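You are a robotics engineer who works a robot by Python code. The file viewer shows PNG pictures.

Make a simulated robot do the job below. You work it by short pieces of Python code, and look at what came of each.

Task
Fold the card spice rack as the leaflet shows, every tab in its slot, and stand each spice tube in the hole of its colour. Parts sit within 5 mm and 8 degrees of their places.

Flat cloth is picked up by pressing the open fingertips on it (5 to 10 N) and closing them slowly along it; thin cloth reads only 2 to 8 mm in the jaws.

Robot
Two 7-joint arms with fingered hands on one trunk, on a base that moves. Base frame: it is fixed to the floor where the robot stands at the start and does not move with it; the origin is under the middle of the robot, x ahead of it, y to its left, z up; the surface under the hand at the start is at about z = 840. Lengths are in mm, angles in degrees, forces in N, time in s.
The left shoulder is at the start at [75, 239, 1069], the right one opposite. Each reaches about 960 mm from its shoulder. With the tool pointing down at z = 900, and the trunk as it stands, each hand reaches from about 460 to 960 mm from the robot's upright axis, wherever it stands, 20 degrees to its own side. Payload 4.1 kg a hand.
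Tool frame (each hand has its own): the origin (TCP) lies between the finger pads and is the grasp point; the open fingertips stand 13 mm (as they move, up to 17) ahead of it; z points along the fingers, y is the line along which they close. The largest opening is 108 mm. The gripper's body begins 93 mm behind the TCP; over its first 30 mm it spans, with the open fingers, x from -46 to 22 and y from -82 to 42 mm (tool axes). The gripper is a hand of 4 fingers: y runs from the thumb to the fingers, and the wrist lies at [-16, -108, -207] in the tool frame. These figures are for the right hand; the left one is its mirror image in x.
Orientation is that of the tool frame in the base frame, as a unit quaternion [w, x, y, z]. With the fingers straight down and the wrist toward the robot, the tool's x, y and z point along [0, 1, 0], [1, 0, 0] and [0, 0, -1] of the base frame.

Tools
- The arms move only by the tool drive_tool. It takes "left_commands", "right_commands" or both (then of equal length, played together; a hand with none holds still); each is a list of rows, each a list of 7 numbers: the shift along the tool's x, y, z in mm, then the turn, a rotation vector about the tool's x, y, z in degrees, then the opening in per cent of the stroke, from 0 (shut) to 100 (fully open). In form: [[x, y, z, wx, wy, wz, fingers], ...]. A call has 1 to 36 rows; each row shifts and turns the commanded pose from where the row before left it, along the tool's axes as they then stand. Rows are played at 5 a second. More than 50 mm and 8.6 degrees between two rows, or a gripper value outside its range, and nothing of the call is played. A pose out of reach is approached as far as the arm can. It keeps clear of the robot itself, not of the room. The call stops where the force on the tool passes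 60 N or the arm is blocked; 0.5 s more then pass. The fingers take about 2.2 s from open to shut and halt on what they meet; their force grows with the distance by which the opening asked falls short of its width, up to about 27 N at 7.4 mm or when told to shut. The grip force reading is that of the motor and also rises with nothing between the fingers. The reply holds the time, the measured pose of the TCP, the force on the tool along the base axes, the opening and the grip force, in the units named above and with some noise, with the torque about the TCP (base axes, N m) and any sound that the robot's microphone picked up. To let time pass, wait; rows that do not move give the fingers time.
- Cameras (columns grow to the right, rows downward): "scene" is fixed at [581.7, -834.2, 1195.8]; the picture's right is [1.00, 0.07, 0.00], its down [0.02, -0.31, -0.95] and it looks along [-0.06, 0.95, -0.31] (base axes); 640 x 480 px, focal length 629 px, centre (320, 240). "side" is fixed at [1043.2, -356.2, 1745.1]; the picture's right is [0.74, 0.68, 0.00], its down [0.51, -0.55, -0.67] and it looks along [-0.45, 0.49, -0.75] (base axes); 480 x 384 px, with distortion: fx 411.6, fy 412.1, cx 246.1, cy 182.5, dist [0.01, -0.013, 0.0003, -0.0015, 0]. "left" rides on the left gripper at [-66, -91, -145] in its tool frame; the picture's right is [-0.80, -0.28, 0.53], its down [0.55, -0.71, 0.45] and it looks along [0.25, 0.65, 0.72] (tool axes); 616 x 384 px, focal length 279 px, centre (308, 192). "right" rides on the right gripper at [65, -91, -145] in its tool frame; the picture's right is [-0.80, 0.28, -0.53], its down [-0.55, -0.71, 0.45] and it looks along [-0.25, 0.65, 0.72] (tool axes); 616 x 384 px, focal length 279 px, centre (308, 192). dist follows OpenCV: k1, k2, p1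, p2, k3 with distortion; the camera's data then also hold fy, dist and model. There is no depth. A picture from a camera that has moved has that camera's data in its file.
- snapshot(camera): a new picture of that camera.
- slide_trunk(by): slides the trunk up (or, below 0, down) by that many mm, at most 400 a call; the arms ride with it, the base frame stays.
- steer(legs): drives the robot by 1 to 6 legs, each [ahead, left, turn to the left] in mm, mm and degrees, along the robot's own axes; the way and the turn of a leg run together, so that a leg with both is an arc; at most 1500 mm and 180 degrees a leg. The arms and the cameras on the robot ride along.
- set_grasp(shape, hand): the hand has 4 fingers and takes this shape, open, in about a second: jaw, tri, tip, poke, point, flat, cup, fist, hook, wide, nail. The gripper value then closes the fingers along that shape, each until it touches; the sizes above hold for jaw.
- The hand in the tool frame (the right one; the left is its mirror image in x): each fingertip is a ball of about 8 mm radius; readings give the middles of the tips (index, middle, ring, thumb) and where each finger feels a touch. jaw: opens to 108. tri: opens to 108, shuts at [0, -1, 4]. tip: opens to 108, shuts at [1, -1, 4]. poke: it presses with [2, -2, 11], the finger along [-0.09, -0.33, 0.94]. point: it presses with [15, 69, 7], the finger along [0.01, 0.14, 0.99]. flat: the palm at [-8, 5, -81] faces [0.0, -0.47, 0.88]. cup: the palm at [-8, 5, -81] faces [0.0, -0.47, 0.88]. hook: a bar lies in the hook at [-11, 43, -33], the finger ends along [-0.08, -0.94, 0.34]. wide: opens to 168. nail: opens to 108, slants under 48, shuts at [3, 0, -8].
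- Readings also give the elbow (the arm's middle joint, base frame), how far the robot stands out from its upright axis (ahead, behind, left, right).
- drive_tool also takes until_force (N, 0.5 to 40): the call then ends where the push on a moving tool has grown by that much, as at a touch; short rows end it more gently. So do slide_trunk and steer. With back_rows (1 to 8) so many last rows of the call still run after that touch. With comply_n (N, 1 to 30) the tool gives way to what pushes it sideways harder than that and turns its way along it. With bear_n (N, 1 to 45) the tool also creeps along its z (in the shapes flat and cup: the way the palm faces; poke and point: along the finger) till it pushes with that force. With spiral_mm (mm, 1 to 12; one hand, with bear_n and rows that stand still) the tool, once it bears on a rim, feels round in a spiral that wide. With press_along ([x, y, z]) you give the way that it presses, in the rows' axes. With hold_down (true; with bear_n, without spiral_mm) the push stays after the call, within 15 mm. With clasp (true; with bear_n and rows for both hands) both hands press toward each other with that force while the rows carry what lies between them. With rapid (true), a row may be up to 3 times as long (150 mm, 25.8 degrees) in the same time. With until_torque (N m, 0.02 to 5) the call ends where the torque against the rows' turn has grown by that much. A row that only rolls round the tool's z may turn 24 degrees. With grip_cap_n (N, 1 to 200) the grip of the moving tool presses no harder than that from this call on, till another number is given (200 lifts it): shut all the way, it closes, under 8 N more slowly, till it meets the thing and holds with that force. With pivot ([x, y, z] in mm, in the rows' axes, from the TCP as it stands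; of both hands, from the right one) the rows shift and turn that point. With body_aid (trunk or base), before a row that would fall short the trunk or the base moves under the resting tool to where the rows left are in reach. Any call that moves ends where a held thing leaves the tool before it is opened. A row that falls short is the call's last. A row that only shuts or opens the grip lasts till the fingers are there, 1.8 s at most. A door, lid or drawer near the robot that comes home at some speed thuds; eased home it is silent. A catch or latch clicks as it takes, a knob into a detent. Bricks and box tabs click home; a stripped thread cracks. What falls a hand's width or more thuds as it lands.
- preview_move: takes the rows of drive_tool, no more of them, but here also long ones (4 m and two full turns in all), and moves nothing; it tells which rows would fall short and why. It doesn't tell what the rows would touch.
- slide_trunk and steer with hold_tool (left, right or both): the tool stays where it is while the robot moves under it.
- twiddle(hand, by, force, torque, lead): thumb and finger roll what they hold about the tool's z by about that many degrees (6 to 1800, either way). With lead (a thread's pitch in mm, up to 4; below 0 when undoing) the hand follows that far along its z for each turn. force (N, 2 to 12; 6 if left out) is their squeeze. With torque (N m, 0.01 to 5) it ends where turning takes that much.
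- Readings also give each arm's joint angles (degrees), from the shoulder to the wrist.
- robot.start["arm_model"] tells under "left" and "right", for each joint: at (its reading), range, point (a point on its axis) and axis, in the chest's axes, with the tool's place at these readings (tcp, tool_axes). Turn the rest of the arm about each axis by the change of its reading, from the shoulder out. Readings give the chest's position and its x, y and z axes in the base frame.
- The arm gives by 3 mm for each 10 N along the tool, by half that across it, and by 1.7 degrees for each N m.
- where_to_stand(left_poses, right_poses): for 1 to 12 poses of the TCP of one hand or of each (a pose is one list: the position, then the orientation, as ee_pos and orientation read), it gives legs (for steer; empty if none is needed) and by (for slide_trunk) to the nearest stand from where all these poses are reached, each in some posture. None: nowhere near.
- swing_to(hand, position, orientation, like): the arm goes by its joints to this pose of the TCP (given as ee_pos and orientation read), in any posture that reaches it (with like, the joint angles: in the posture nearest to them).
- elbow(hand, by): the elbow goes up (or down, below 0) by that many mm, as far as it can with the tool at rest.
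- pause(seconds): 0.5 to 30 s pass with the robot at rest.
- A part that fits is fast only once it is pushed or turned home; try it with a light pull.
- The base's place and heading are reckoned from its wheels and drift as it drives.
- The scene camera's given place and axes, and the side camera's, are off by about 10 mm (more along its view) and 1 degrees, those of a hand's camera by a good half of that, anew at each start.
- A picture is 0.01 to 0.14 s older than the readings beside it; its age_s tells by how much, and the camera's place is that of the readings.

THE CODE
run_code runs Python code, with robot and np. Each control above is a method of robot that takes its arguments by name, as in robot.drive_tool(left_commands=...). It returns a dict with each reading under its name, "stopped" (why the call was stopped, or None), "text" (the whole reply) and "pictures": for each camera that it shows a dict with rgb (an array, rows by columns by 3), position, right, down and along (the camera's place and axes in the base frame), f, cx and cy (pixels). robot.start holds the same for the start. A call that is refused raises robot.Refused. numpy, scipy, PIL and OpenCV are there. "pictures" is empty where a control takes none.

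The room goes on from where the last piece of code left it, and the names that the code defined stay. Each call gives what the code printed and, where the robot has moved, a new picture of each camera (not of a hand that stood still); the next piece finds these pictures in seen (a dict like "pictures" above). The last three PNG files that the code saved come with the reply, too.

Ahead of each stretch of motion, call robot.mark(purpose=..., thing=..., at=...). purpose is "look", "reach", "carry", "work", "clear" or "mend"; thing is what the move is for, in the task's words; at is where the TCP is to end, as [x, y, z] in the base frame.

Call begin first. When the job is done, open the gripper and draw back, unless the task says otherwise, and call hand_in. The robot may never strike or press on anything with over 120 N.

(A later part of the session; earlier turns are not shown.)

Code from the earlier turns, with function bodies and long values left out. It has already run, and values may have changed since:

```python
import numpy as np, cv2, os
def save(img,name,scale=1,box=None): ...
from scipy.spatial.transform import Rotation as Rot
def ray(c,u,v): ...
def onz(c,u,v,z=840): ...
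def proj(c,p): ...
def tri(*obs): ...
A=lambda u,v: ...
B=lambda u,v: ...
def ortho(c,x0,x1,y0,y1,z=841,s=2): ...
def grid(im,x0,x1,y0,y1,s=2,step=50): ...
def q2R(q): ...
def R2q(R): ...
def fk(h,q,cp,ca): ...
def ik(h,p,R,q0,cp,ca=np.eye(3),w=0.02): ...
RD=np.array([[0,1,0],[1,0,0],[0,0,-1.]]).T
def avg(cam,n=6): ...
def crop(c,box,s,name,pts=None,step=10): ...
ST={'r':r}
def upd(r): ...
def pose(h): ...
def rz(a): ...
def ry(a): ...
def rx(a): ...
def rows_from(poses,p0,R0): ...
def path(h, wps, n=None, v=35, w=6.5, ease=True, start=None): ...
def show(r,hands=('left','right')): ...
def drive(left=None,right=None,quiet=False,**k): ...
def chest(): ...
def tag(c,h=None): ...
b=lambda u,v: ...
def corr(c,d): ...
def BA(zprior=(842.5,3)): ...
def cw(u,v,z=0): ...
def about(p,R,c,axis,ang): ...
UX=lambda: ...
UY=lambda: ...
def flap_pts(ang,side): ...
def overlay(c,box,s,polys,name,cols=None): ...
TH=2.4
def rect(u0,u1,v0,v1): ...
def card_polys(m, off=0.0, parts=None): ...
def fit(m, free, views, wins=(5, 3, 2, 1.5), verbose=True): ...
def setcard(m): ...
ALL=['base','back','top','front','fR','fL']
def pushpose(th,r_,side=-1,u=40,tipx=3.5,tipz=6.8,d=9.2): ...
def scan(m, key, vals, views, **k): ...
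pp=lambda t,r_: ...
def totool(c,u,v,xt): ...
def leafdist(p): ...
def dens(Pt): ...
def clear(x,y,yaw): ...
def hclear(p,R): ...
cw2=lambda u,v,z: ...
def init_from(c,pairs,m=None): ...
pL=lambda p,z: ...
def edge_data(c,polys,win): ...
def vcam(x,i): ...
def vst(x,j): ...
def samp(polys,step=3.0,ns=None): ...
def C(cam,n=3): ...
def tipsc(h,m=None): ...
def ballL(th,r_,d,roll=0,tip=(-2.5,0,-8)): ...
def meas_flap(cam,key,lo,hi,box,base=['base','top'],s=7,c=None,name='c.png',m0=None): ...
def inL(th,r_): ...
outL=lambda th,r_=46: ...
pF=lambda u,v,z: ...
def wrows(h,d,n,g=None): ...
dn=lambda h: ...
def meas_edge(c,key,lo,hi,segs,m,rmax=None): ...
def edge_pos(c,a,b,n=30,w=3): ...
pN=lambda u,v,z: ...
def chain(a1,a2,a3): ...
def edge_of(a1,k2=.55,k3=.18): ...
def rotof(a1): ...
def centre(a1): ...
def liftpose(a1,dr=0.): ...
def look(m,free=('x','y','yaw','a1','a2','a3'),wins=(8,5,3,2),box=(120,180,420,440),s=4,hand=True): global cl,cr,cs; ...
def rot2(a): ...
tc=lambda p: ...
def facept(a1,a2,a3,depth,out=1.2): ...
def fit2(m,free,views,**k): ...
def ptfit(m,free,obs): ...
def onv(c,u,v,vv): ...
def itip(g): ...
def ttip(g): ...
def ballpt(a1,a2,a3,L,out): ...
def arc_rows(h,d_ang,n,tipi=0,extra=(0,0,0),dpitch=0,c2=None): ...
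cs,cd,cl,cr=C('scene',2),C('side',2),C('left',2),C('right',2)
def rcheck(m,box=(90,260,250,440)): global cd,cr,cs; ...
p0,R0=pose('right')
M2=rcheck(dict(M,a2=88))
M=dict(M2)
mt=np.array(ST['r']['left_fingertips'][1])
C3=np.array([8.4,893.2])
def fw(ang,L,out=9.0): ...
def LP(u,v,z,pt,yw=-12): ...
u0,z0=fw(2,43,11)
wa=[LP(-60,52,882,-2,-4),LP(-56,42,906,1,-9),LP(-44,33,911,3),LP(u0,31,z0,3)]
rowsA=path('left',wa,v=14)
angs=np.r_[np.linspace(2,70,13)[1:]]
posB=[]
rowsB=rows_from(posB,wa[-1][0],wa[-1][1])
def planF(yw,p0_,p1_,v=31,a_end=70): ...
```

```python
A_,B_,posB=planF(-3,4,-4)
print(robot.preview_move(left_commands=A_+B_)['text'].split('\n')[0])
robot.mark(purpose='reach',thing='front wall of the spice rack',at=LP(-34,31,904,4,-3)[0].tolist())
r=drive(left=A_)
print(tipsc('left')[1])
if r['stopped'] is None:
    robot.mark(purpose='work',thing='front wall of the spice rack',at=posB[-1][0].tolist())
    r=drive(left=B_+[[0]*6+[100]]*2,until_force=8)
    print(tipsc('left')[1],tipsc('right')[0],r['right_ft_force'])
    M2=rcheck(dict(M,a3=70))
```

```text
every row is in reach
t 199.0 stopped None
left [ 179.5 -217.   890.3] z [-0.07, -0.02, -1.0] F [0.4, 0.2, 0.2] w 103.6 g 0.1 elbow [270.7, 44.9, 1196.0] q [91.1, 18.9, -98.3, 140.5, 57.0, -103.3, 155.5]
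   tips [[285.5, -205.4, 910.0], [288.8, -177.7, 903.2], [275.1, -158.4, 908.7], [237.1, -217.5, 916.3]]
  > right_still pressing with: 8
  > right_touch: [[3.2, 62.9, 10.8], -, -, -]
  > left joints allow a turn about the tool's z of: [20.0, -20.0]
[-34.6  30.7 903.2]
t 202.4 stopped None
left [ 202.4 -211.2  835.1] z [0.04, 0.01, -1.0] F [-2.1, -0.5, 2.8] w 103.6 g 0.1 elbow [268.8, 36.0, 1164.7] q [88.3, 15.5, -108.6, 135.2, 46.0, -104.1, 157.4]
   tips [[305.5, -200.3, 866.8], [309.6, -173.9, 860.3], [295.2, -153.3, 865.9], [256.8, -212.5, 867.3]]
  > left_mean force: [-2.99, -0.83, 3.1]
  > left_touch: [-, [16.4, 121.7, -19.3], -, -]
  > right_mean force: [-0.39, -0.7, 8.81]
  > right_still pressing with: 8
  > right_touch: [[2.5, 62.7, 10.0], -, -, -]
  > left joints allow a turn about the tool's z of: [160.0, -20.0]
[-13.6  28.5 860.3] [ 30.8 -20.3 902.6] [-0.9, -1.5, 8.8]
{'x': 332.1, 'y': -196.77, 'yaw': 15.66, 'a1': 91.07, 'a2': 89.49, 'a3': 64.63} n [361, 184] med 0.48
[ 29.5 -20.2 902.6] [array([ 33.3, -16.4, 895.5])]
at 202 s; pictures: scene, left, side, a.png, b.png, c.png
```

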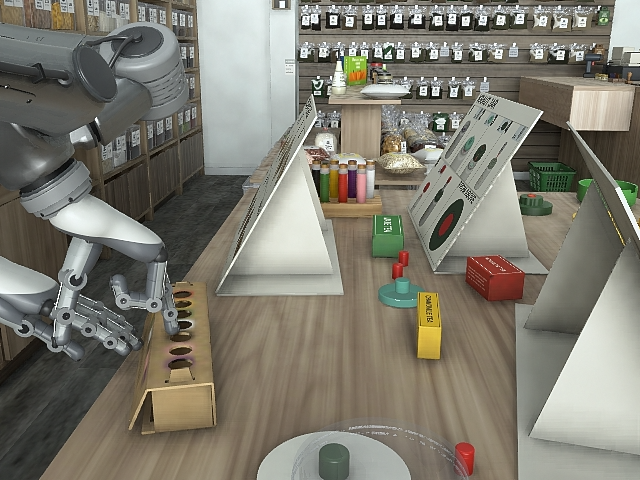

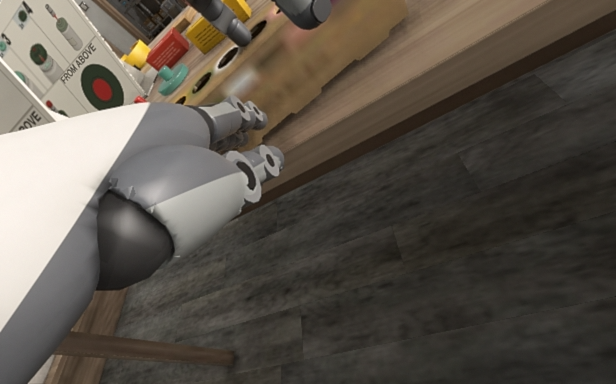

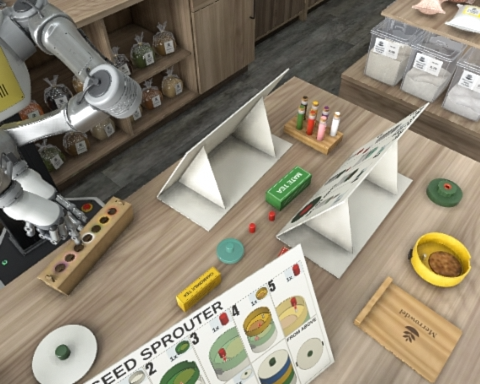

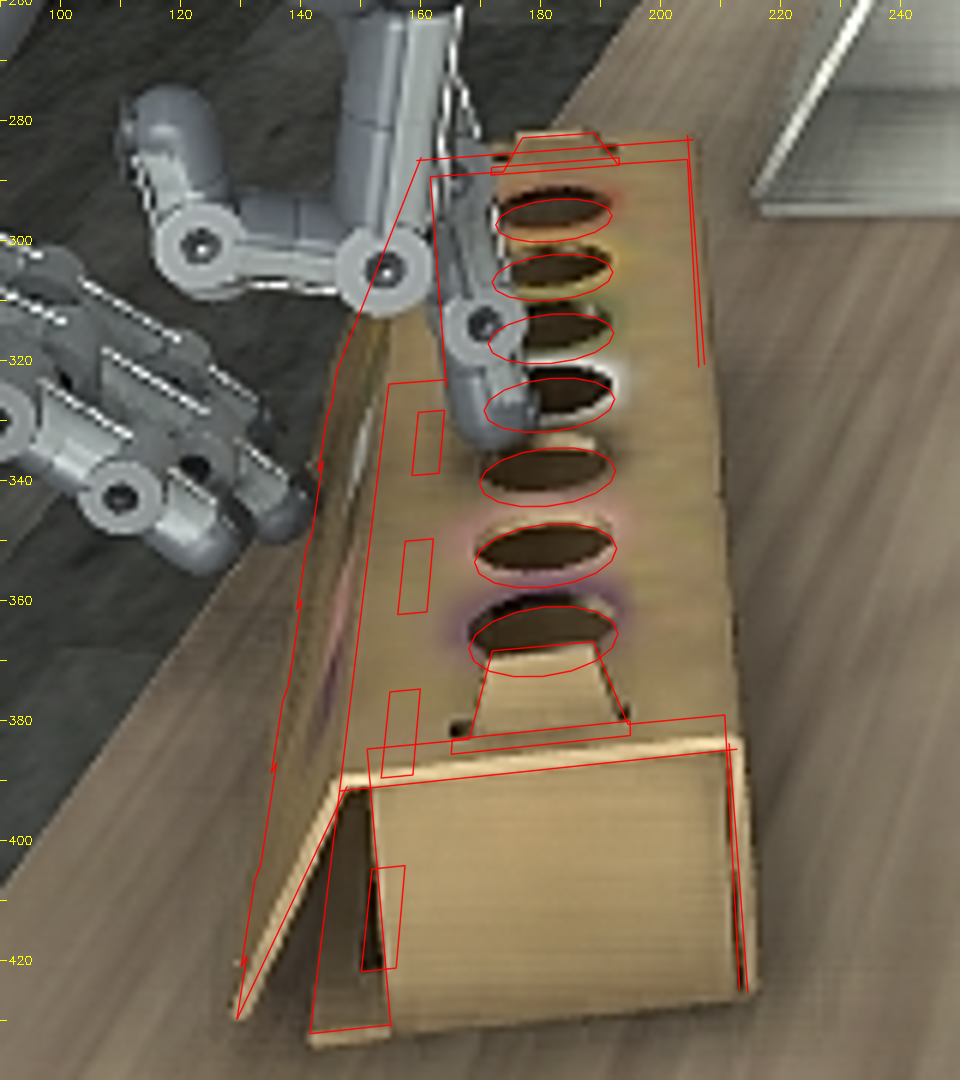

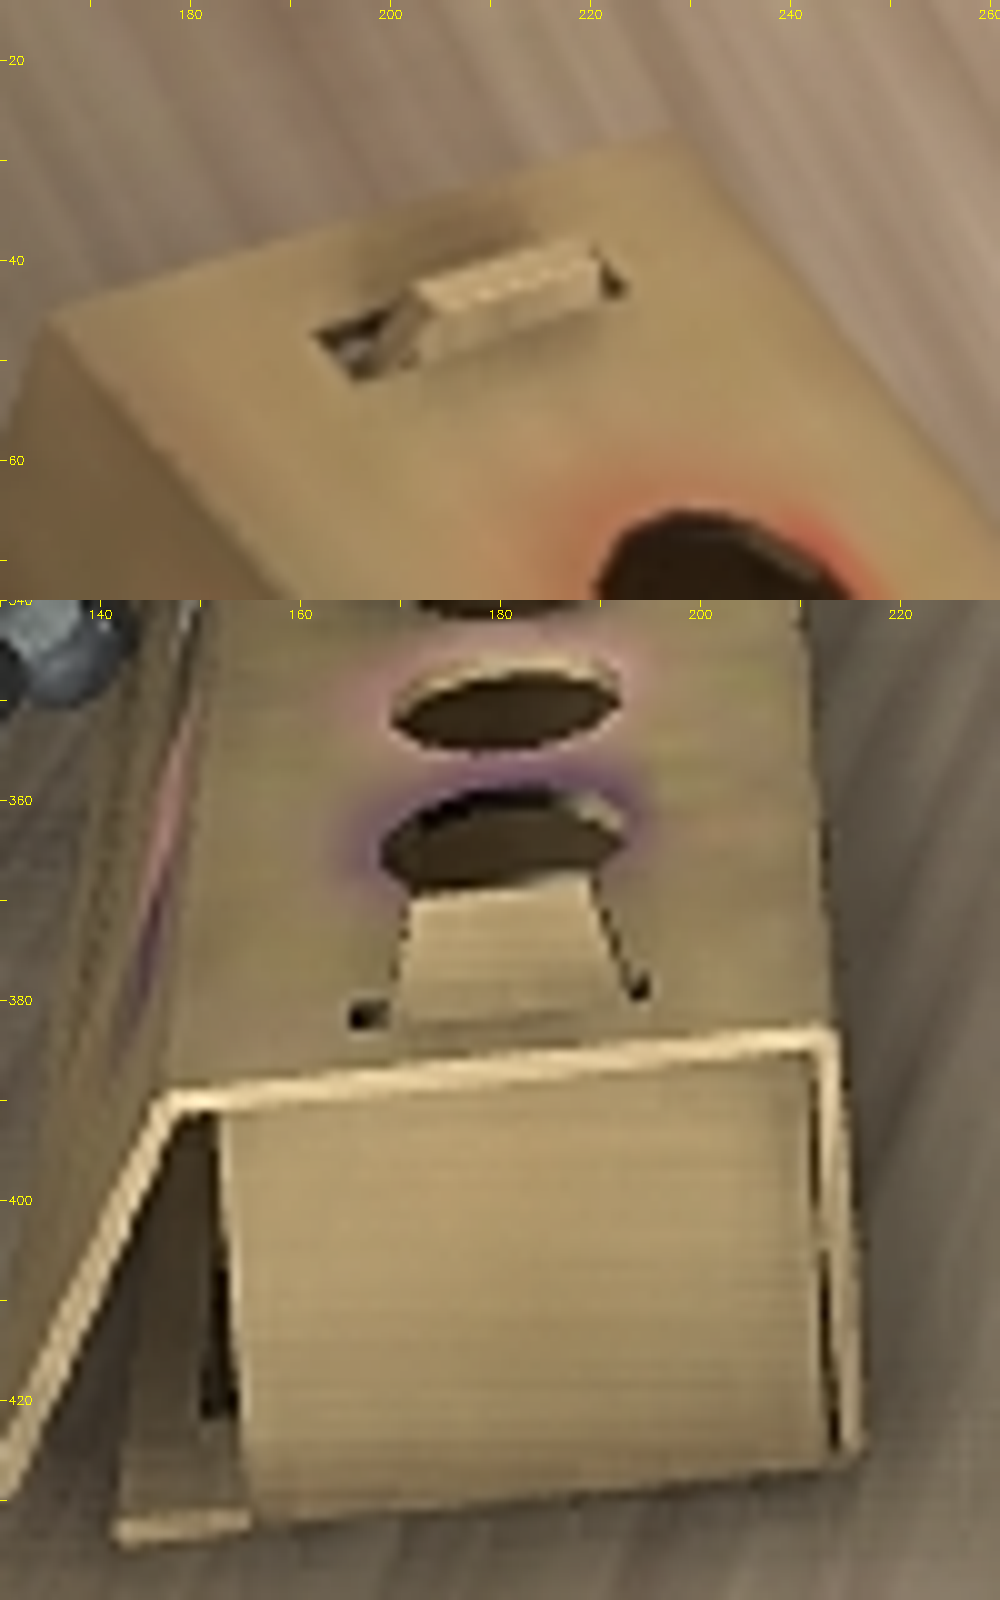

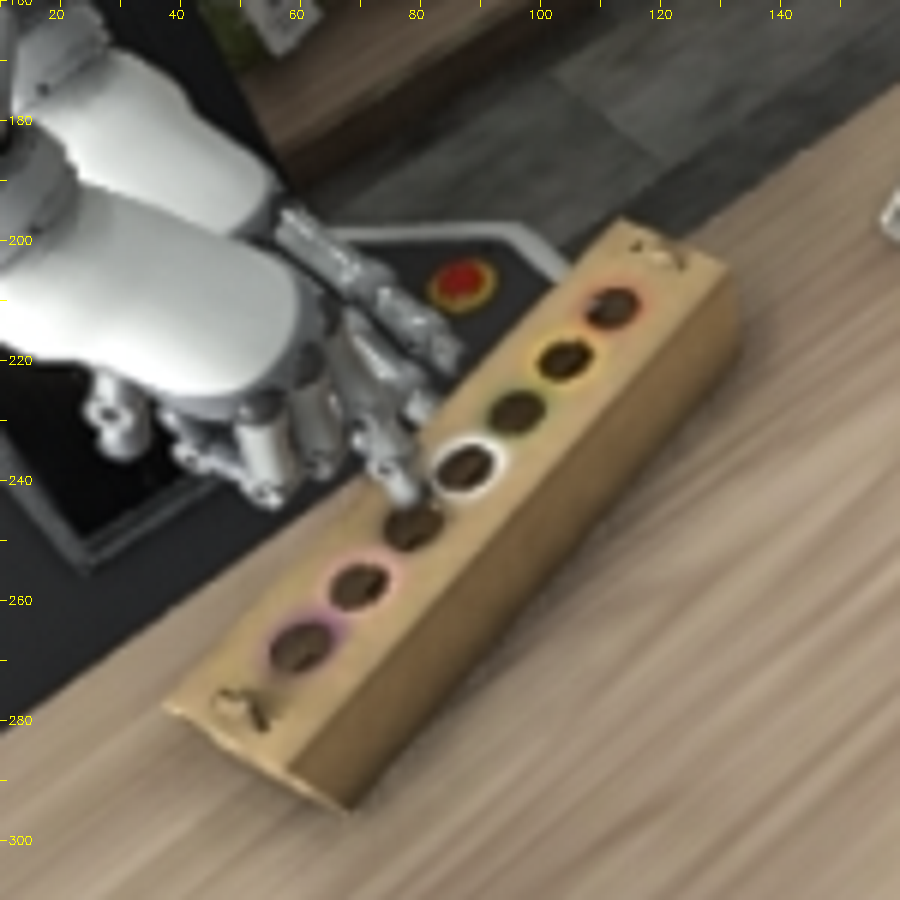

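```python
M=dict(M2);setcard(M)
pl,Rl=pose('left')
d=17*UX()+[0,0,-1.0]-2*UY()
robot.mark(purpose='work',thing='front wall of the spice rack',at=(pl+d).tolist())
r=drive(left=wrows('left',d/9,9)+[[0]*6+[100]]*2,until_force=3.5)
print(tipsc('left')[1],tipsc('right')[0],r['right_ft_force'])
M2=rcheck(dict(M,a3=80))
crop(cs,(125,380,185,440),16,'b.png');
```

```text
t 204.9 stopped stopped in row 10 (left hand): the force on the tool changed by as much as was asked; the commanded pose now lies on the row's line, as far along as the tool got
left [ 214.8 -206.2  833.2] z [0.04, 0.01, -1.0] F [-4.1, -0.9, 0.3] w 103.6 g 0.1 elbow [270.6, 46.4, 1165.5] q [87.9, 17.0, -108.9, 134.2, 45.0, -102.5, 155.6]
   tips [[318.0, -194.7, 864.3], [322.0, -168.4, 857.8], [307.5, -147.8, 863.3], [269.3, -207.2, 865.1]]
  > left_touch: [-, [8.0, 122.9, -19.6], -, -]
  > right_still pressing with: 8
  > right_touch: [[3.6, 63.6, 10.3], -, -, -]
  > left joints allow a turn about the tool's z of: [160.0, -20.0]
  > stopped in row 10 (left hand): the force on the tool changed by as much as was asked; the commanded pose now lies on the row's line, as far along as the tool got
[ -2.   30.1 857.8] [ 29.2 -21.2 902.3] [3.5, -0.2, 7.9]
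{'x': 333.45, 'y': -196.49, 'yaw': 13.57, 'a1': 85.94, 'a2': 91.52, 'a3': 76.15} n [375, 143] med 0.81
[ 28.6 -20.  902.3] [array([ 32.9, -14.8, 894.7])]
at 205 s; pictures: scene, left, side, a.png, c.png, b.png
```

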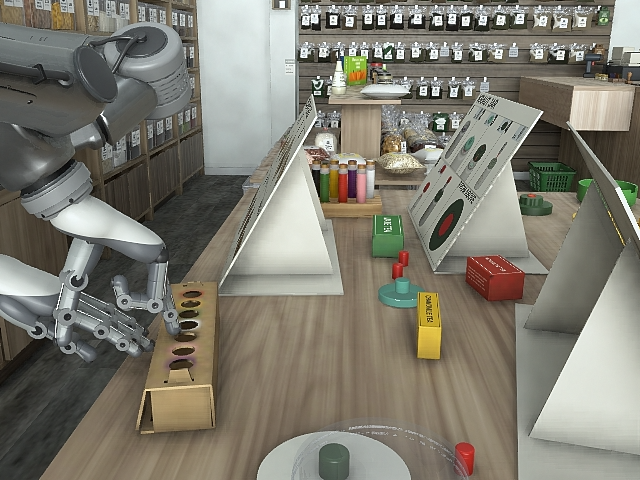

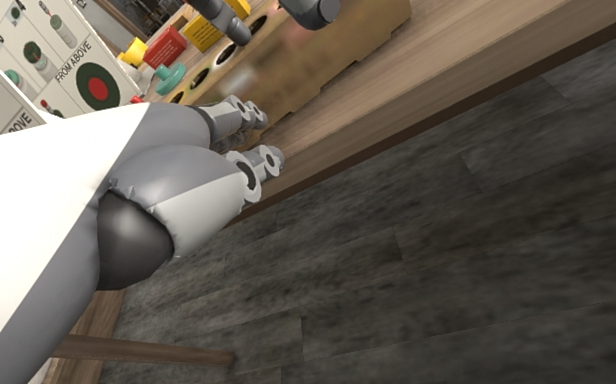

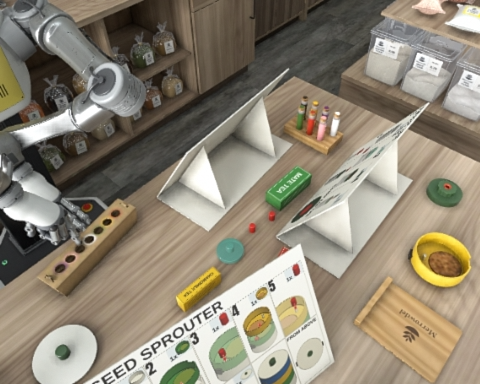

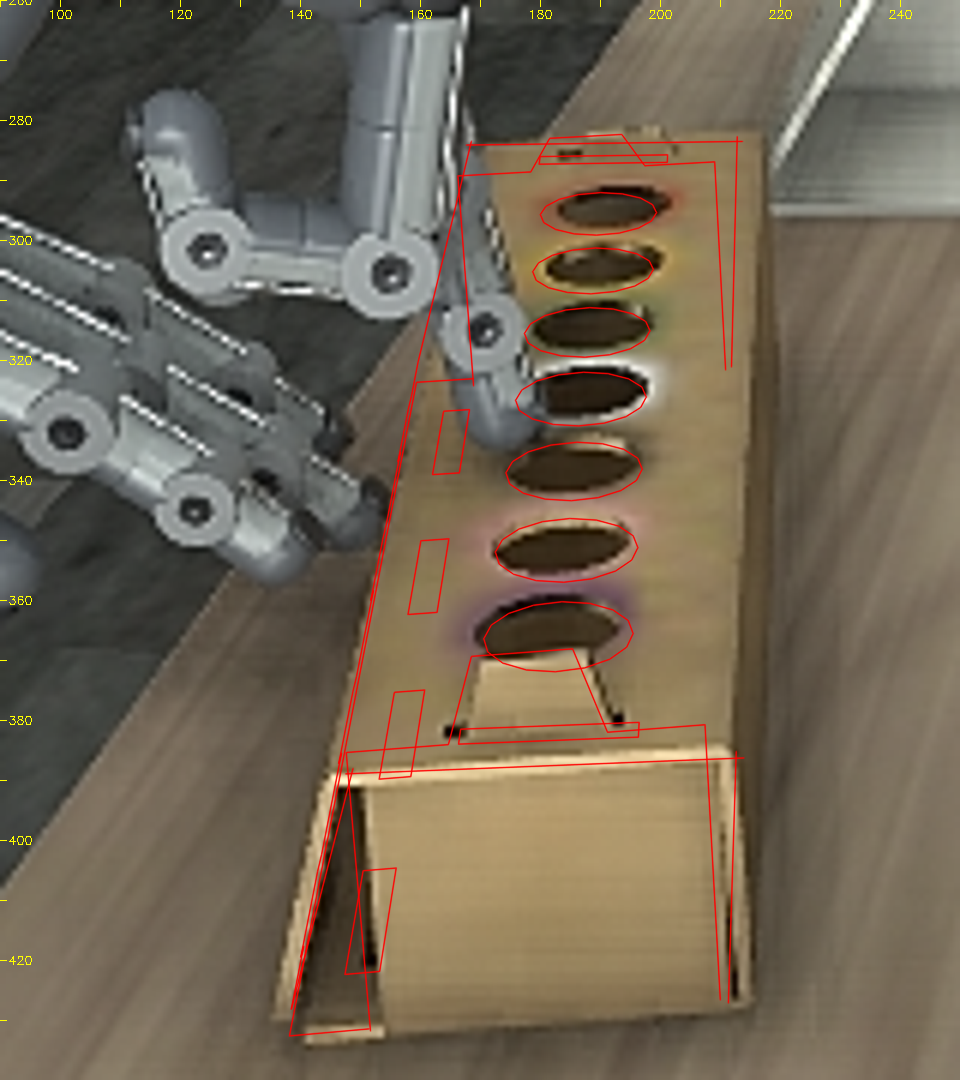

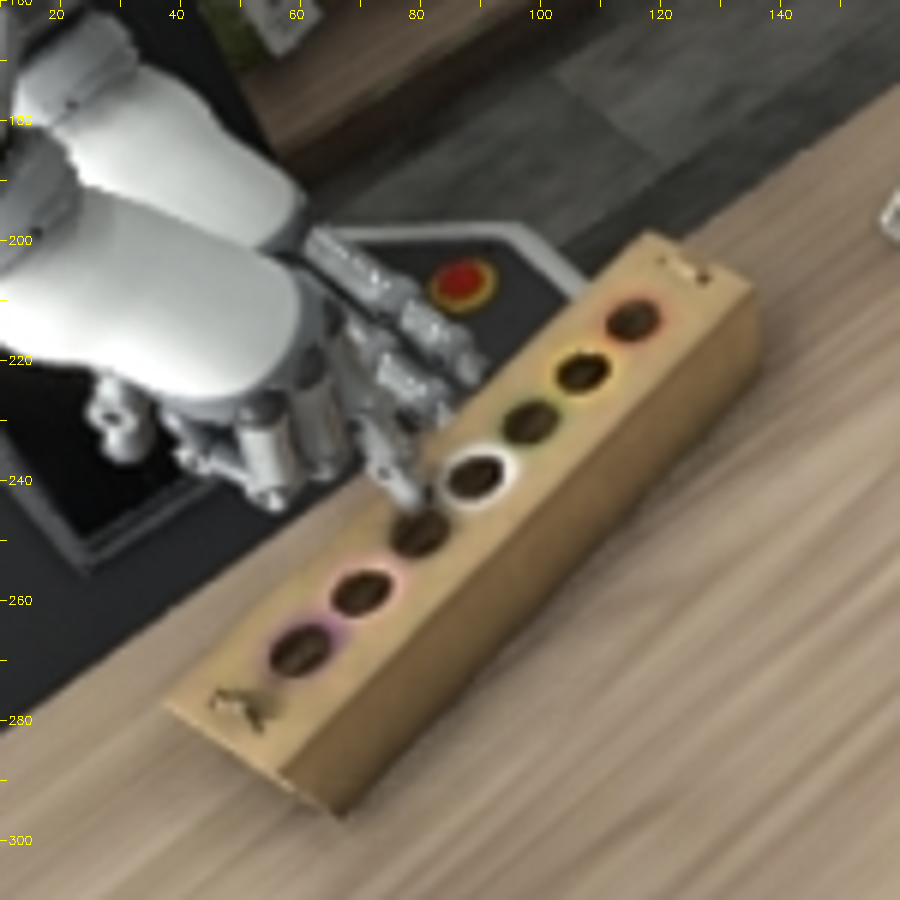

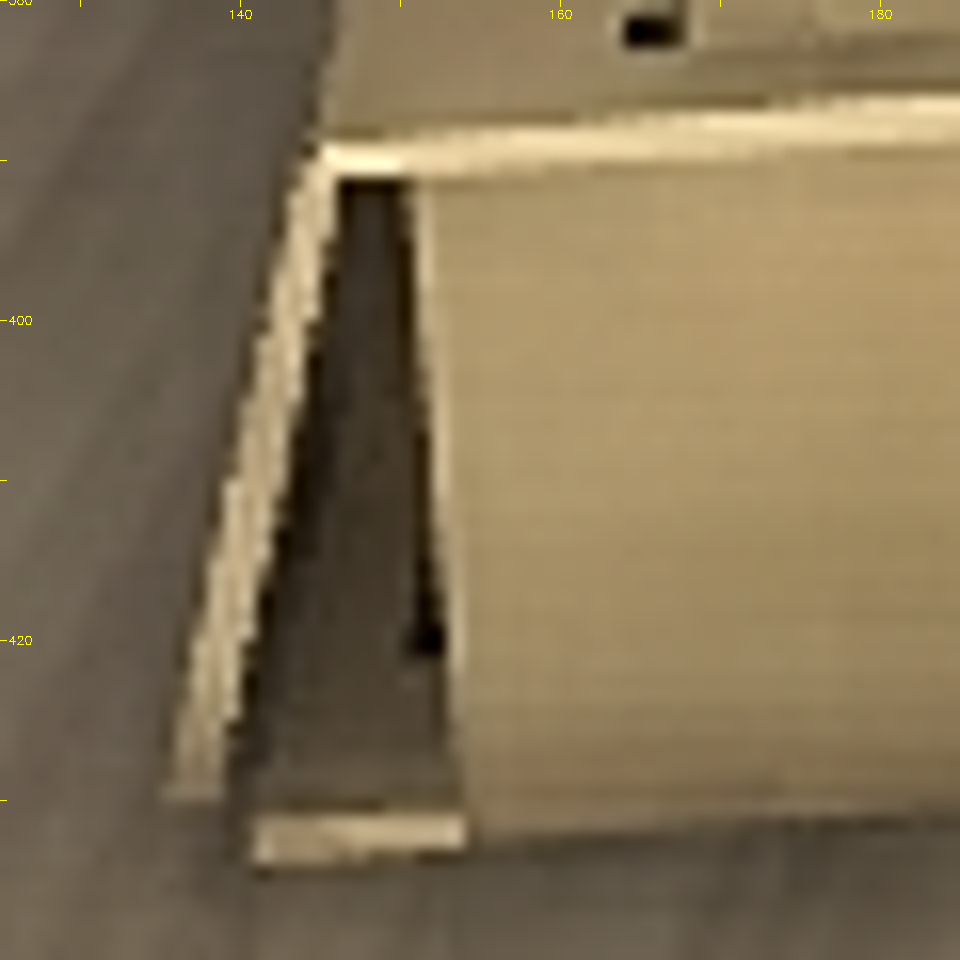

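```python
cs,cd,cr,cl=C('scene',4),C('side',3),C('right',3),C('left',3)
m=dict(M,x=336,y=-197,yaw=11.5,a1=91,a2=89,a3=77)
def mypolys(m):
    return card_polys(m,TH,['top'])
m=fit(m,['x','y','yaw'],[(cs,['top','back','fR'],TH),(cr,['top'],TH)],wins=(5,3,2))
m=fit(m,['x','y','yaw','a1','a2','a3'],[(cs,['top','back','fR','front'],TH),(cr,['top'],TH),(cl,['front'],TH)],wins=(3,2,1.5))
overlay(cs,(125,360,225,440),12,card_polys(m,0,ALL)+card_polys(m,TH,['top','front','back']),'a.png',[(255,0,0)]);overlay(cl,(200,0,430,160),5,card_polys(m,TH,['front'])+card_polys(m,0,['base']),'b.png',[(255,0,0)]);crop(cl,(260,0,430,150),7,'c.png')
print(tipsc('left',m),tipsc('right',m))
```

```text
{'x': 338.15, 'y': -193.97, 'yaw': 12.18} n [229, 106] med 0.26
{'x': 338.06, 'y': -193.84, 'yaw': 12.2, 'a1': 90.83, 'a2': 89.65, 'a3': 73.72} n [324, 103, 50] med 0.25
[[-19.7   3.3 864.3]
 [-10.3  28.3 857.8]
 [-20.1  51.5 863.3]
 [-70.    1.5 865.1]] [[ 24.  -21.  902.3]
 [-24.2 -46.7 964.8]
 [-20.6 -62.9 974.3]
 [-78.7 -65.1 916.5]]
at 205 s; pictures: a.png, b.png, c.png
```

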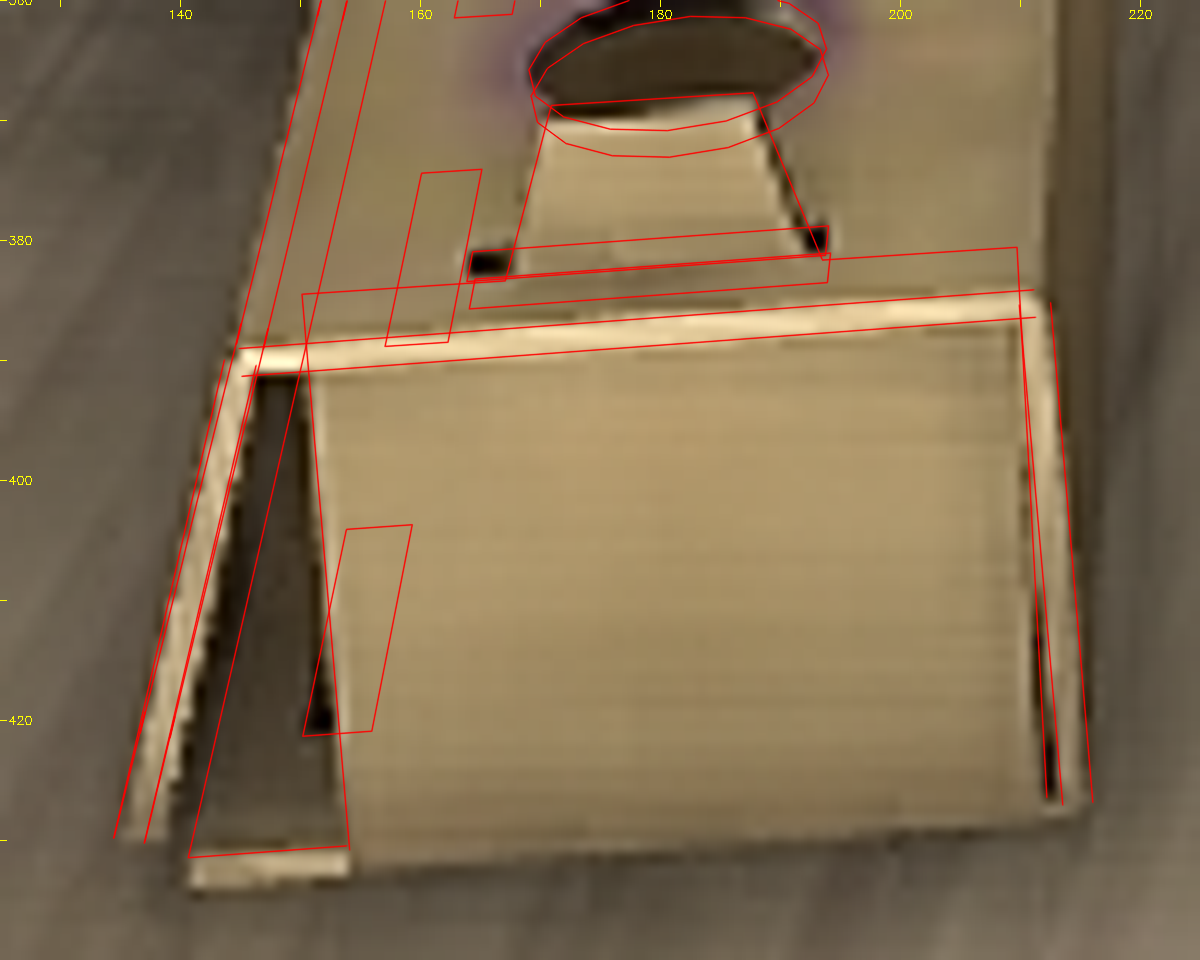

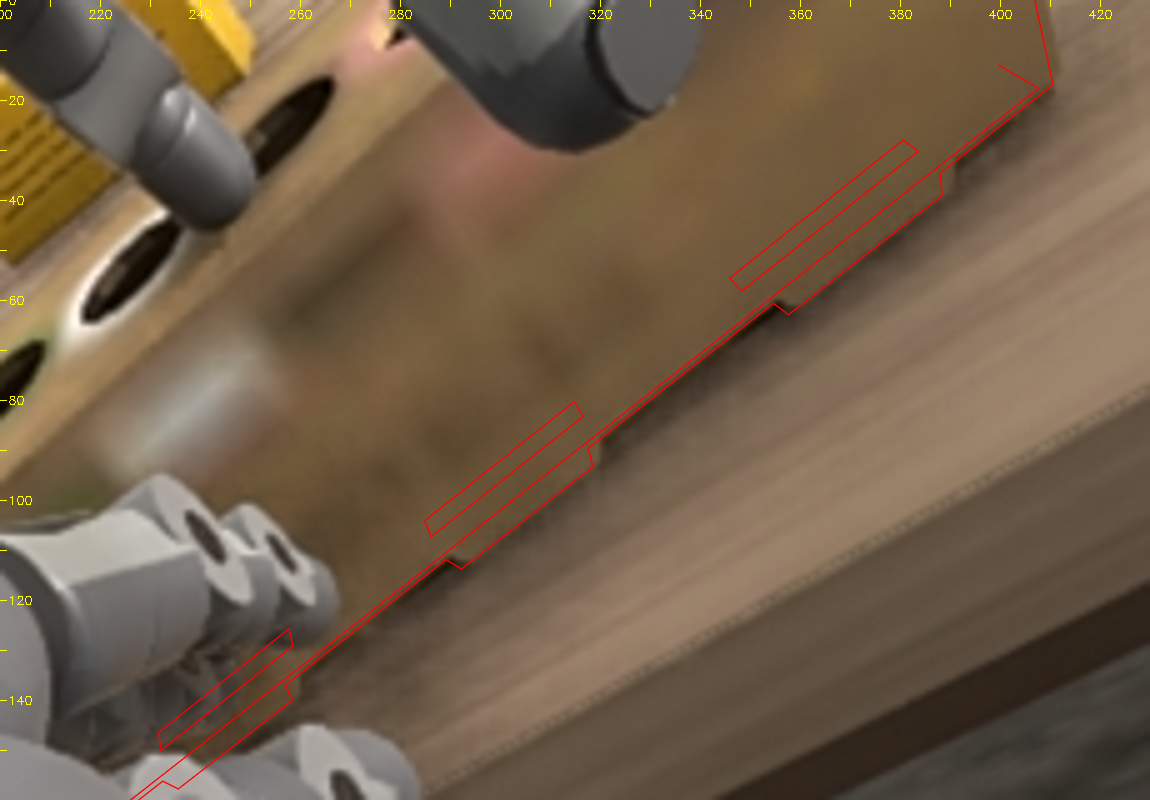

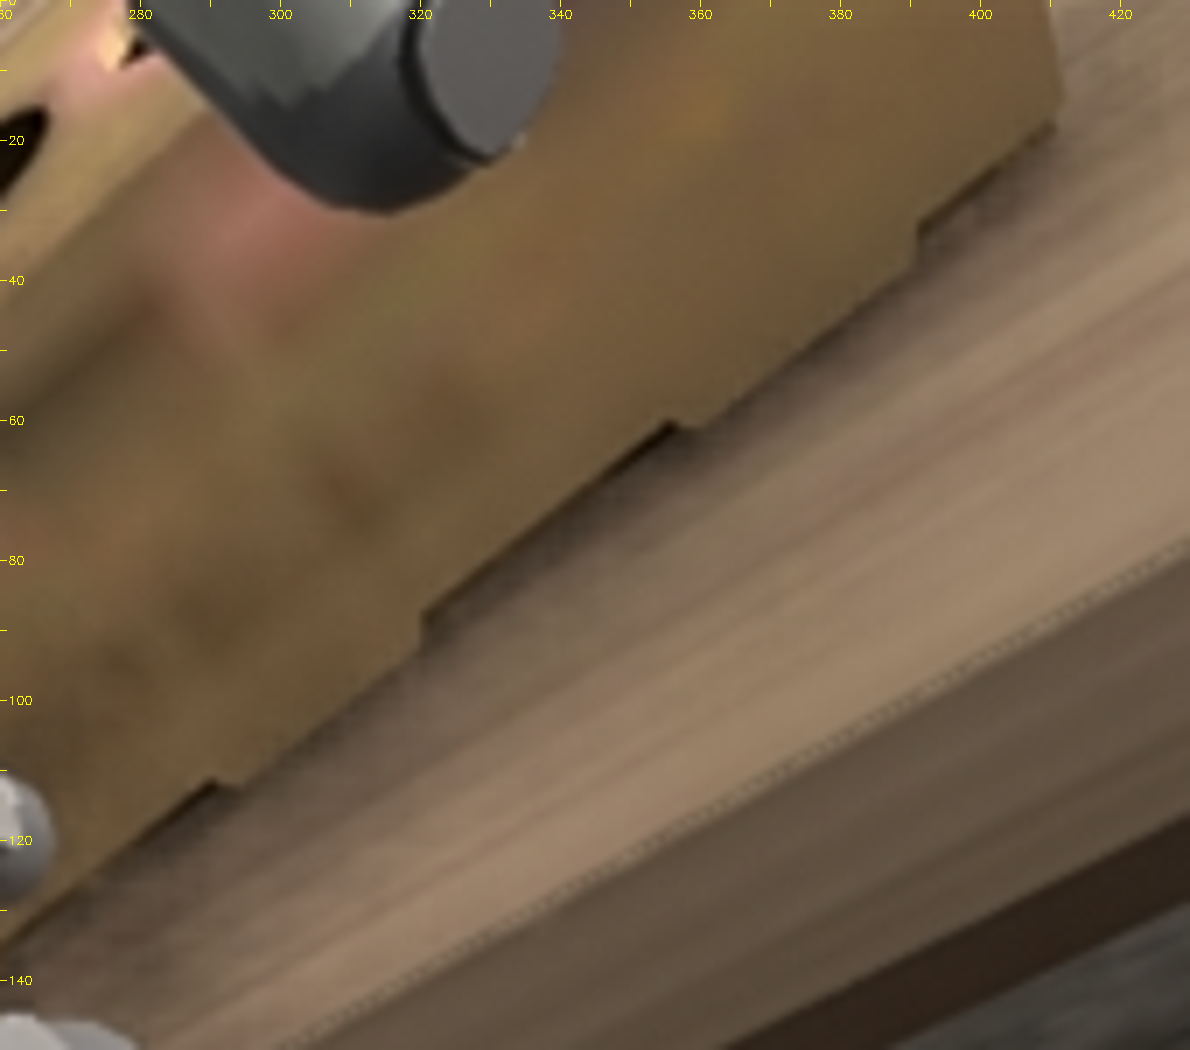

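```python
M=dict(m);setcard(M)
pl,Rl=pose('left');print(tc(pl))
pr,Rr=pose('right');print('rcam',tc(pr+Rr@[65,-91,-145]),'rwrist',tc(pr+Rr@[-16,-108,-207]))
def RL(pt,roll,yw=0): return rz(M['yaw']+yw)@rx(-roll)@ry(pt)@RD
RP=RL(-8,16);print(rz(-M['yaw'])@RP)
jt=np.array([[-9.3,60.6,3.9],[10.1,60.8,3.7],[28.0,62.5,0.0],[6.2,-61.1,1.7]])
pA=cw(21,104,930)
w=[(pl+rz(M['yaw'])@[-14,1,3],Rl,100),(pl+rz(M['yaw'])@[-30,10,20],RL(-1,2,0),100),(cw(-120,62,900),RL(-3,9),100),(cw(-50,98,930),RL(-6,15),100),(pA,RP,100)]
rows=path('left',w,v=20)
print(len(rows),robot.preview_move(left_commands=rows)['text'])
p,R=pl,Rl
ft=np.array(ST['r']['left_fingertips'])
for rw in rows:
    p=p+R@rw[:3];R=R@Rot.from_rotvec(np.radians(rw[3:6])).as_matrix()
    print(tc(p).round(0),'mid',tc(p+R@ft[1]).round(0),'thumb',tc(p+R@ft[3]).round(0),'cam',tc(p+R@[-66,-91,-145]).round(0),round(np.linalg.norm(p+R@[-66,-91,-145]-pr-Rr@[65,-91,-145])),hclear(p,R))
pB=cw(21,90,876);print([tc(pB+RP@t).round(1) for t in jt],tc(pB+RP@[-66,-91,-145]))
print(robot.preview_move(left_commands=rows+path('left',[(pB,RP,100)],start=(pA,RP)))['text'])
```

```text
[-123.1   14.   833.2]
rcam [-120.4    1.3 1066.3] rwrist [-101.8  -75.9 1132.5]
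[[ 0.   1.   0.1]
 [ 1.   0.  -0.3]
 [-0.3  0.1 -1. ]]
17 left hand would fall short: row 6, 7, 8, 9 (row 6: joint 4, 6 at its end (1 is at the shoulder); short by 18.0 mm and 2.0 degrees; another posture of the arm reaches the last pose; with body_aid the robot looks for a place from which the rows are in reach)
left fingertips at the last pose, as now bent (base frame): [[435.0, -69.0, 973.0], [441.0, -46.0, 961.0], [426.0, -24.0, 959.0], [386.0, -82.0, 970.0]]
[-133.   14.  835.] mid [-20.  29. 859.] thumb [-80.   2. 867.] cam [-228.  -54.  976.] 151 231
[-143.   17.  840.] mid [-30.  31. 863.] thumb [-90.   4. 871.] cam [-238.  -49.  982.] 153 237
[-153.   23.  850.] mid [-39.  35. 872.] thumb [-99.  10. 882.] cam [-246.  -40.  995.] 150 241
[-151.   28.  861.] mid [-38.  41. 883.] thumb [-98.  16. 893.] cam [-245.  -30. 1008.] 142 238
[-144.   37.  874.] mid [-31.  51. 896.] thumb [-91.  26. 906.] cam [-240.  -17. 1021.] 129 230
[-134.   48.  886.] mid [-21.  63. 910.] thumb [-82.  38. 920.] cam [-231.   -1. 1034.] 115 219
[-123.   60.  898.] mid [-10.  75. 921.] thumb [-70.  51. 932.] cam [-221.   15. 1046.] 103 208
[-111.   69.  907.] mid [  2.  85. 931.] thumb [-59.  61. 942.] cam [-210.   28. 1055.] 95 197
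[-96.  79. 916.] mid [ 16.  96. 941.] thumb [-44.  72. 952.] cam [-197.   41. 1064.] 87 184
[-79.  88. 924.] mid [ 33. 105. 950.] thumb [-28.  82. 960.] cam [-182.   53. 1072.] 81 170
[-63.  94. 929.] mid [ 49. 113. 956.] thumb [-12.  89. 966.] cam [-167.   63. 1076.] 78 155
[-47.  99. 930.] mid [ 65. 118. 958.] thumb [  4.  95. 968.] cam [-152.   70. 1077.] 77 141
[-31. 102. 930.] mid [ 80. 121. 959.] thumb [ 19.  98. 968.] cam [-138.   73. 1076.] 75 127
[-16. 104. 930.] mid [ 95. 124. 959.] thumb [ 34. 100. 969.] cam [-124.   75. 1076.] 75 115
[ -2. 104. 930.] mid [109. 125. 960.] thumb [ 48. 101. 969.] cam [-111.   77. 1075.] 76 104
[ 11. 104. 930.] mid [121. 125. 961.] thumb [ 60. 101. 969.] cam [ -99.   77. 1074.] 79 95
[ 21. 104. 930.] mid [131. 125. 961.] thumb [ 70. 101. 969.] cam [ -89.   77. 1074.] 82 88
[array([ 81.6,  82.3, 883. ]), array([ 81.7, 101. , 877.8]), array([ 82.9, 119.3, 876.6]), array([-39.3,  93.2, 864.5])] [ -89.3   62.6 1020. ]
left hand would fall short: row 6, 7, 8, 9 (row 6: joint 4, 6 at its end (1 is at the shoulder); short by 18.0 mm and 2.0 degrees; another posture of the arm reaches the last pose; with body_aid the robot looks for a place from which the rows are in reach)
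left fingertips at the last pose, as now bent (base frame): [[437.0, -83.0, 919.0], [444.0, -60.0, 907.0], [429.0, -38.0, 905.0], [389.0, -95.0, 916.0]]
at 205 s; pictures: scene, side
```

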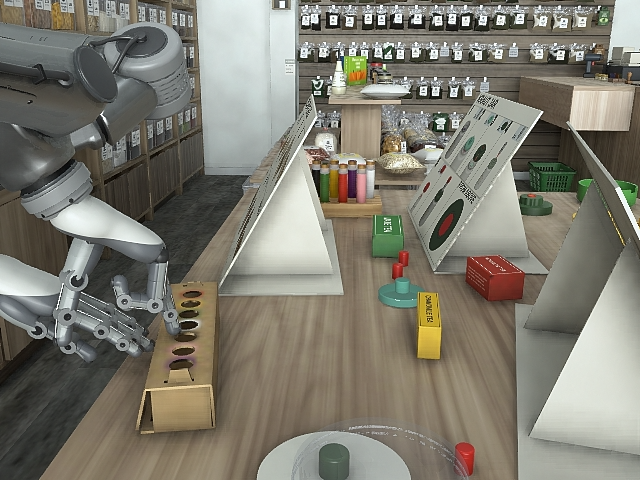

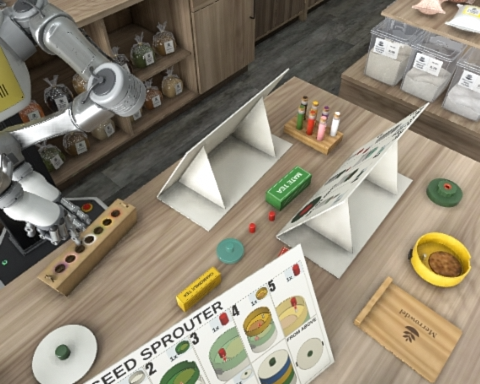

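```python
def trace(rows,p,R,ev=1):
    for i,rw in enumerate(rows):
        p=p+R@rw[:3];R=R@Rot.from_rotvec(np.radians(rw[3:6])).as_matrix()
        if i%ev==0: print(i+1,tc(p).round(0),'mid',tc(p+R@ft[1]).round(0),'thumb',tc(p+R@ft[3]).round(0),'cam',round(np.linalg.norm(p+R@[-66,-91,-145]-pr-Rr@[65,-91,-145])),'sh',round(np.linalg.norm(p+R@[16,-108,-207]-chest()[0]-[75,239,0])))
def LT(u,v,z,pt,roll,yw=0):
    R=RL(pt,roll,yw);return (cw(u,v,z)-R@ft[1],R,100)
w=[LT(-24,29,861,-2,0),LT(-35,34,874,1,0),LT(-28,48,897,5,0),LT(5,78,914,5,2),LT(62,112,937,1,8),(pA,RP,100)]
rows=path('left',w,v=20)
print(len(rows),robot.preview_move(left_commands=rows)['text'].split('\n')[0]);trace(rows,pl,Rl)
```

```text
17 left hand would fall short: row 9 (row 9: joint 4, 7 at its end (1 is at the shoulder); short by 19.0 mm and 2.0 degrees; another posture of the arm reaches the last pose; with body_aid the robot looks for a place from which the rows are in reach)
1 [-133.   16.  835.] mid [-20.  29. 859.] thumb [-80.   3. 867.] cam 150 sh 385
2 [-142.   19.  841.] mid [-28.  30. 863.] thumb [-89.   5. 872.] cam 150 sh 377
3 [-149.   22.  853.] mid [-35.  34. 872.] thumb [-95.   8. 883.] cam 143 sh 368
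4 [-148.   26.  868.] mid [-33.  37. 883.] thumb [-93.  12. 895.] cam 130 sh 363
5 [-145.   34.  883.] mid [-29.  45. 895.] thumb [-89.  20. 909.] cam 114 sh 356
6 [-138.   43.  893.] mid [-23.  55. 903.] thumb [-82.  30. 918.] cam 100 sh 348
7 [-124.   55.  899.] mid [ -9.  67. 909.] thumb [-68.  42. 925.] cam 84 sh 341
8 [-109.   67.  905.] mid [  6.  79. 915.] thumb [-53.  54. 930.] cam 68 sh 337
9 [-94.  78. 910.] mid [ 21.  90. 922.] thumb [-38.  66. 937.] cam 59 sh 330
10 [-78.  88. 915.] mid [ 37. 100. 928.] thumb [-23.  76. 943.] cam 54 sh 325
11 [-62.  95. 919.] mid [ 53. 109. 934.] thumb [ -7.  85. 949.] cam 55 sh 324
12 [-46. 100. 922.] mid [ 68. 114. 940.] thumb [  8.  90. 953.] cam 58 sh 325
13 [-30. 102. 924.] mid [ 83. 118. 946.] thumb [ 23.  95. 958.] cam 63 sh 327
14 [-15. 104. 927.] mid [ 97. 122. 951.] thumb [ 37.  98. 962.] cam 68 sh 330
15 [ -2. 105. 928.] mid [110. 124. 955.] thumb [ 49. 100. 965.] cam 74 sh 334
16 [ 11. 105. 929.] mid [122. 125. 959.] thumb [ 61. 101. 968.] cam 78 sh 339
17 [ 21. 104. 930.] mid [131. 125. 961.] thumb [ 70. 101. 969.] cam 82 sh 344
at 205 s; pictures: scene, side
```

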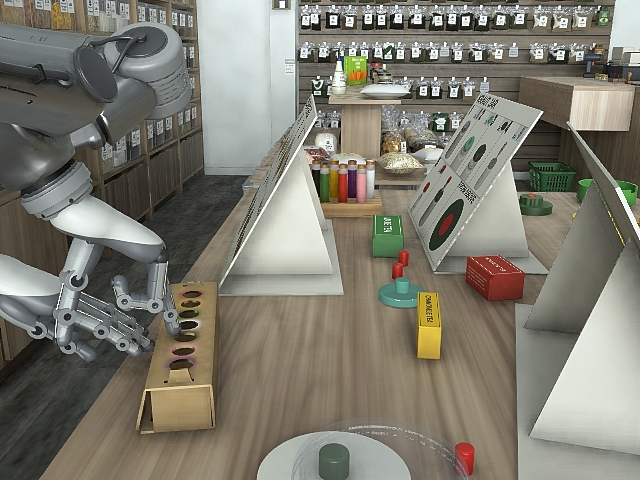

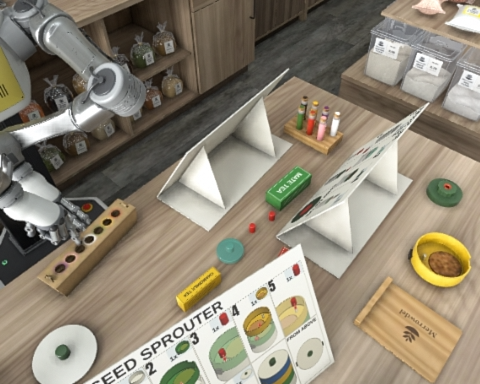

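```python
pA=cw(21,100,924)
w=[LT(-24,29,861,-3,0),LT(-35,32,874,-2,0),LT(-28,38,896,-3,0),LT(8,52,913,-6,1),LT(65,88,921,-9,7),LT(112,112,936,-9,13),(pA,RP,100)]
rows=path('left',w,v=20)
print(len(rows),robot.preview_move(left_commands=rows)['text'].split('\n')[0]);trace(rows,pl,Rl)
```

```text
16 every row is in reach
1 [-133.   17.  834.] mid [-20.  29. 860.] thumb [-80.   3. 867.] cam 152 sh 384
2 [-143.   19.  839.] mid [-30.  30. 864.] thumb [-90.   5. 872.] cam 156 sh 376
3 [-148.   21.  852.] mid [-35.  32. 876.] thumb [-95.   7. 884.] cam 151 sh 368
4 [-143.   25.  868.] mid [-30.  37. 893.] thumb [-90.  11. 900.] cam 140 sh 361
5 [-132.   30.  875.] mid [-19.  42. 903.] thumb [-80.  17. 909.] cam 129 sh 357
6 [-114.   36.  880.] mid [ -2.  48. 910.] thumb [-63.  23. 915.] cam 113 sh 356
7 [-96.  43. 882.] mid [ 15.  56. 914.] thumb [-46.  31. 918.] cam 98 sh 353
8 [-80.  52. 883.] mid [ 31.  66. 916.] thumb [-30.  41. 920.] cam 83 sh 349
9 [-63.  62. 884.] mid [ 47.  77. 918.] thumb [-14.  52. 922.] cam 71 sh 345
10 [-47.  71. 885.] mid [ 63.  87. 921.] thumb [  2.  62. 924.] cam 63 sh 343
11 [-31.  78. 888.] mid [ 79.  95. 923.] thumb [ 18.  70. 927.] cam 57 sh 343
12 [-15.  85. 893.] mid [ 94. 103. 928.] thumb [ 33.  78. 933.] cam 55 sh 344
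13 [ -2.  90. 899.] mid [107. 110. 934.] thumb [ 47.  85. 939.] cam 59 sh 345
14 [  8.  95. 906.] mid [118. 115. 940.] thumb [ 57.  90. 946.] cam 65 sh 346
15 [ 16.  98. 915.] mid [125. 118. 948.] thumb [ 65.  94. 955.] cam 71 sh 347
16 [ 21. 100. 924.] mid [131. 121. 955.] thumb [ 70.  97. 963.] cam 78 sh 347
at 205 s; pictures: scene, side
```

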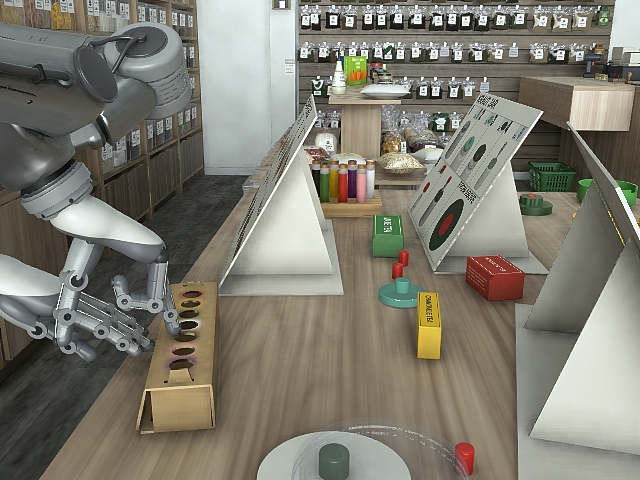

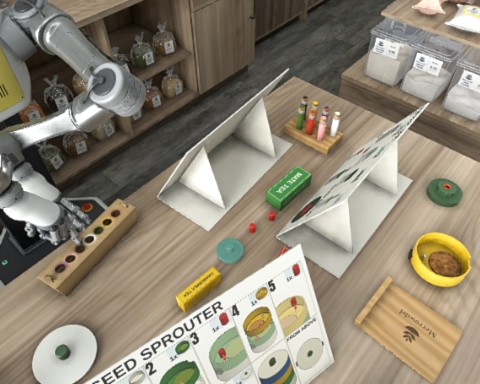

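```python
rc=pr+Rr@[65,-91,-145];shp=chest()[0]+[75,239,0]
for u in(10,35,60,85,110):
    best=[]
    for pt in range(-20,3,2):
      for ro in range(0,22,2):
        for yw in(-6,0,6):
          for v in range(40,131,5):
            for z in(912,916,922,930):
                R=RL(pt,ro,yw);p=cw(u,v,z)-R@ft[1];tp=p+ft@R.T
                if tp[:,2].min()<909: continue
                if np.linalg.norm(p+R@[16,-108,-207]-shp)<342: continue
                best.append((round(np.linalg.norm(p+R@[-66,-91,-145]-rc)),pt,ro,yw,v,z))
    best.sort(reverse=True);print(u,best[:4],[b for b in best if b[3]==0 and b[1]>=-14][:3])
```

```text
10 [(150, -20, 0, 6, 40, 922), (149, -20, 0, -6, 40, 922), (148, -20, 2, 6, 40, 922), (148, -20, 0, 6, 45, 922)] [(132, -14, 0, 0, 40, 916), (131, -14, 0, 0, 45, 916), (130, -14, 2, 0, 40, 916)]
35 [(136, -20, 0, 6, 40, 922), (133, -20, 2, 6, 40, 922), (133, -20, 0, 6, 45, 922), (132, -20, 0, 0, 40, 922)] [(115, -14, 0, 0, 40, 916), (113, -14, 0, 0, 45, 916), (112, -14, 2, 0, 40, 916)]
60 [(124, -20, 0, 6, 40, 922), (122, -20, 0, 6, 45, 922), (121, -20, 2, 6, 40, 922), (120, -20, 0, 6, 50, 922)] [(100, -14, 0, 0, 40, 916), (99, -14, 0, 0, 45, 916), (97, -14, 2, 0, 40, 916)]
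85 [(118, -20, 0, 6, 40, 922), (115, -20, 0, 6, 45, 922), (114, -20, 2, 6, 40, 922), (114, -20, 0, 0, 130, 922)] [(94, -14, 0, 0, 125, 916), (92, -14, 0, 0, 120, 916), (91, -14, 2, 0, 120, 916)]
110 [(124, -20, 0, -6, 130, 922), (121, -20, 0, -6, 125, 922), (120, -20, 2, -6, 125, 922), (119, -20, 4, -6, 125, 922)] [(101, 2, 20, 0, 125, 912), (100, 2, 18, 0, 130, 912), (97, -14, 14, 0, 130, 912)]
at 205 s; pictures: none, as the robot has not moved
```

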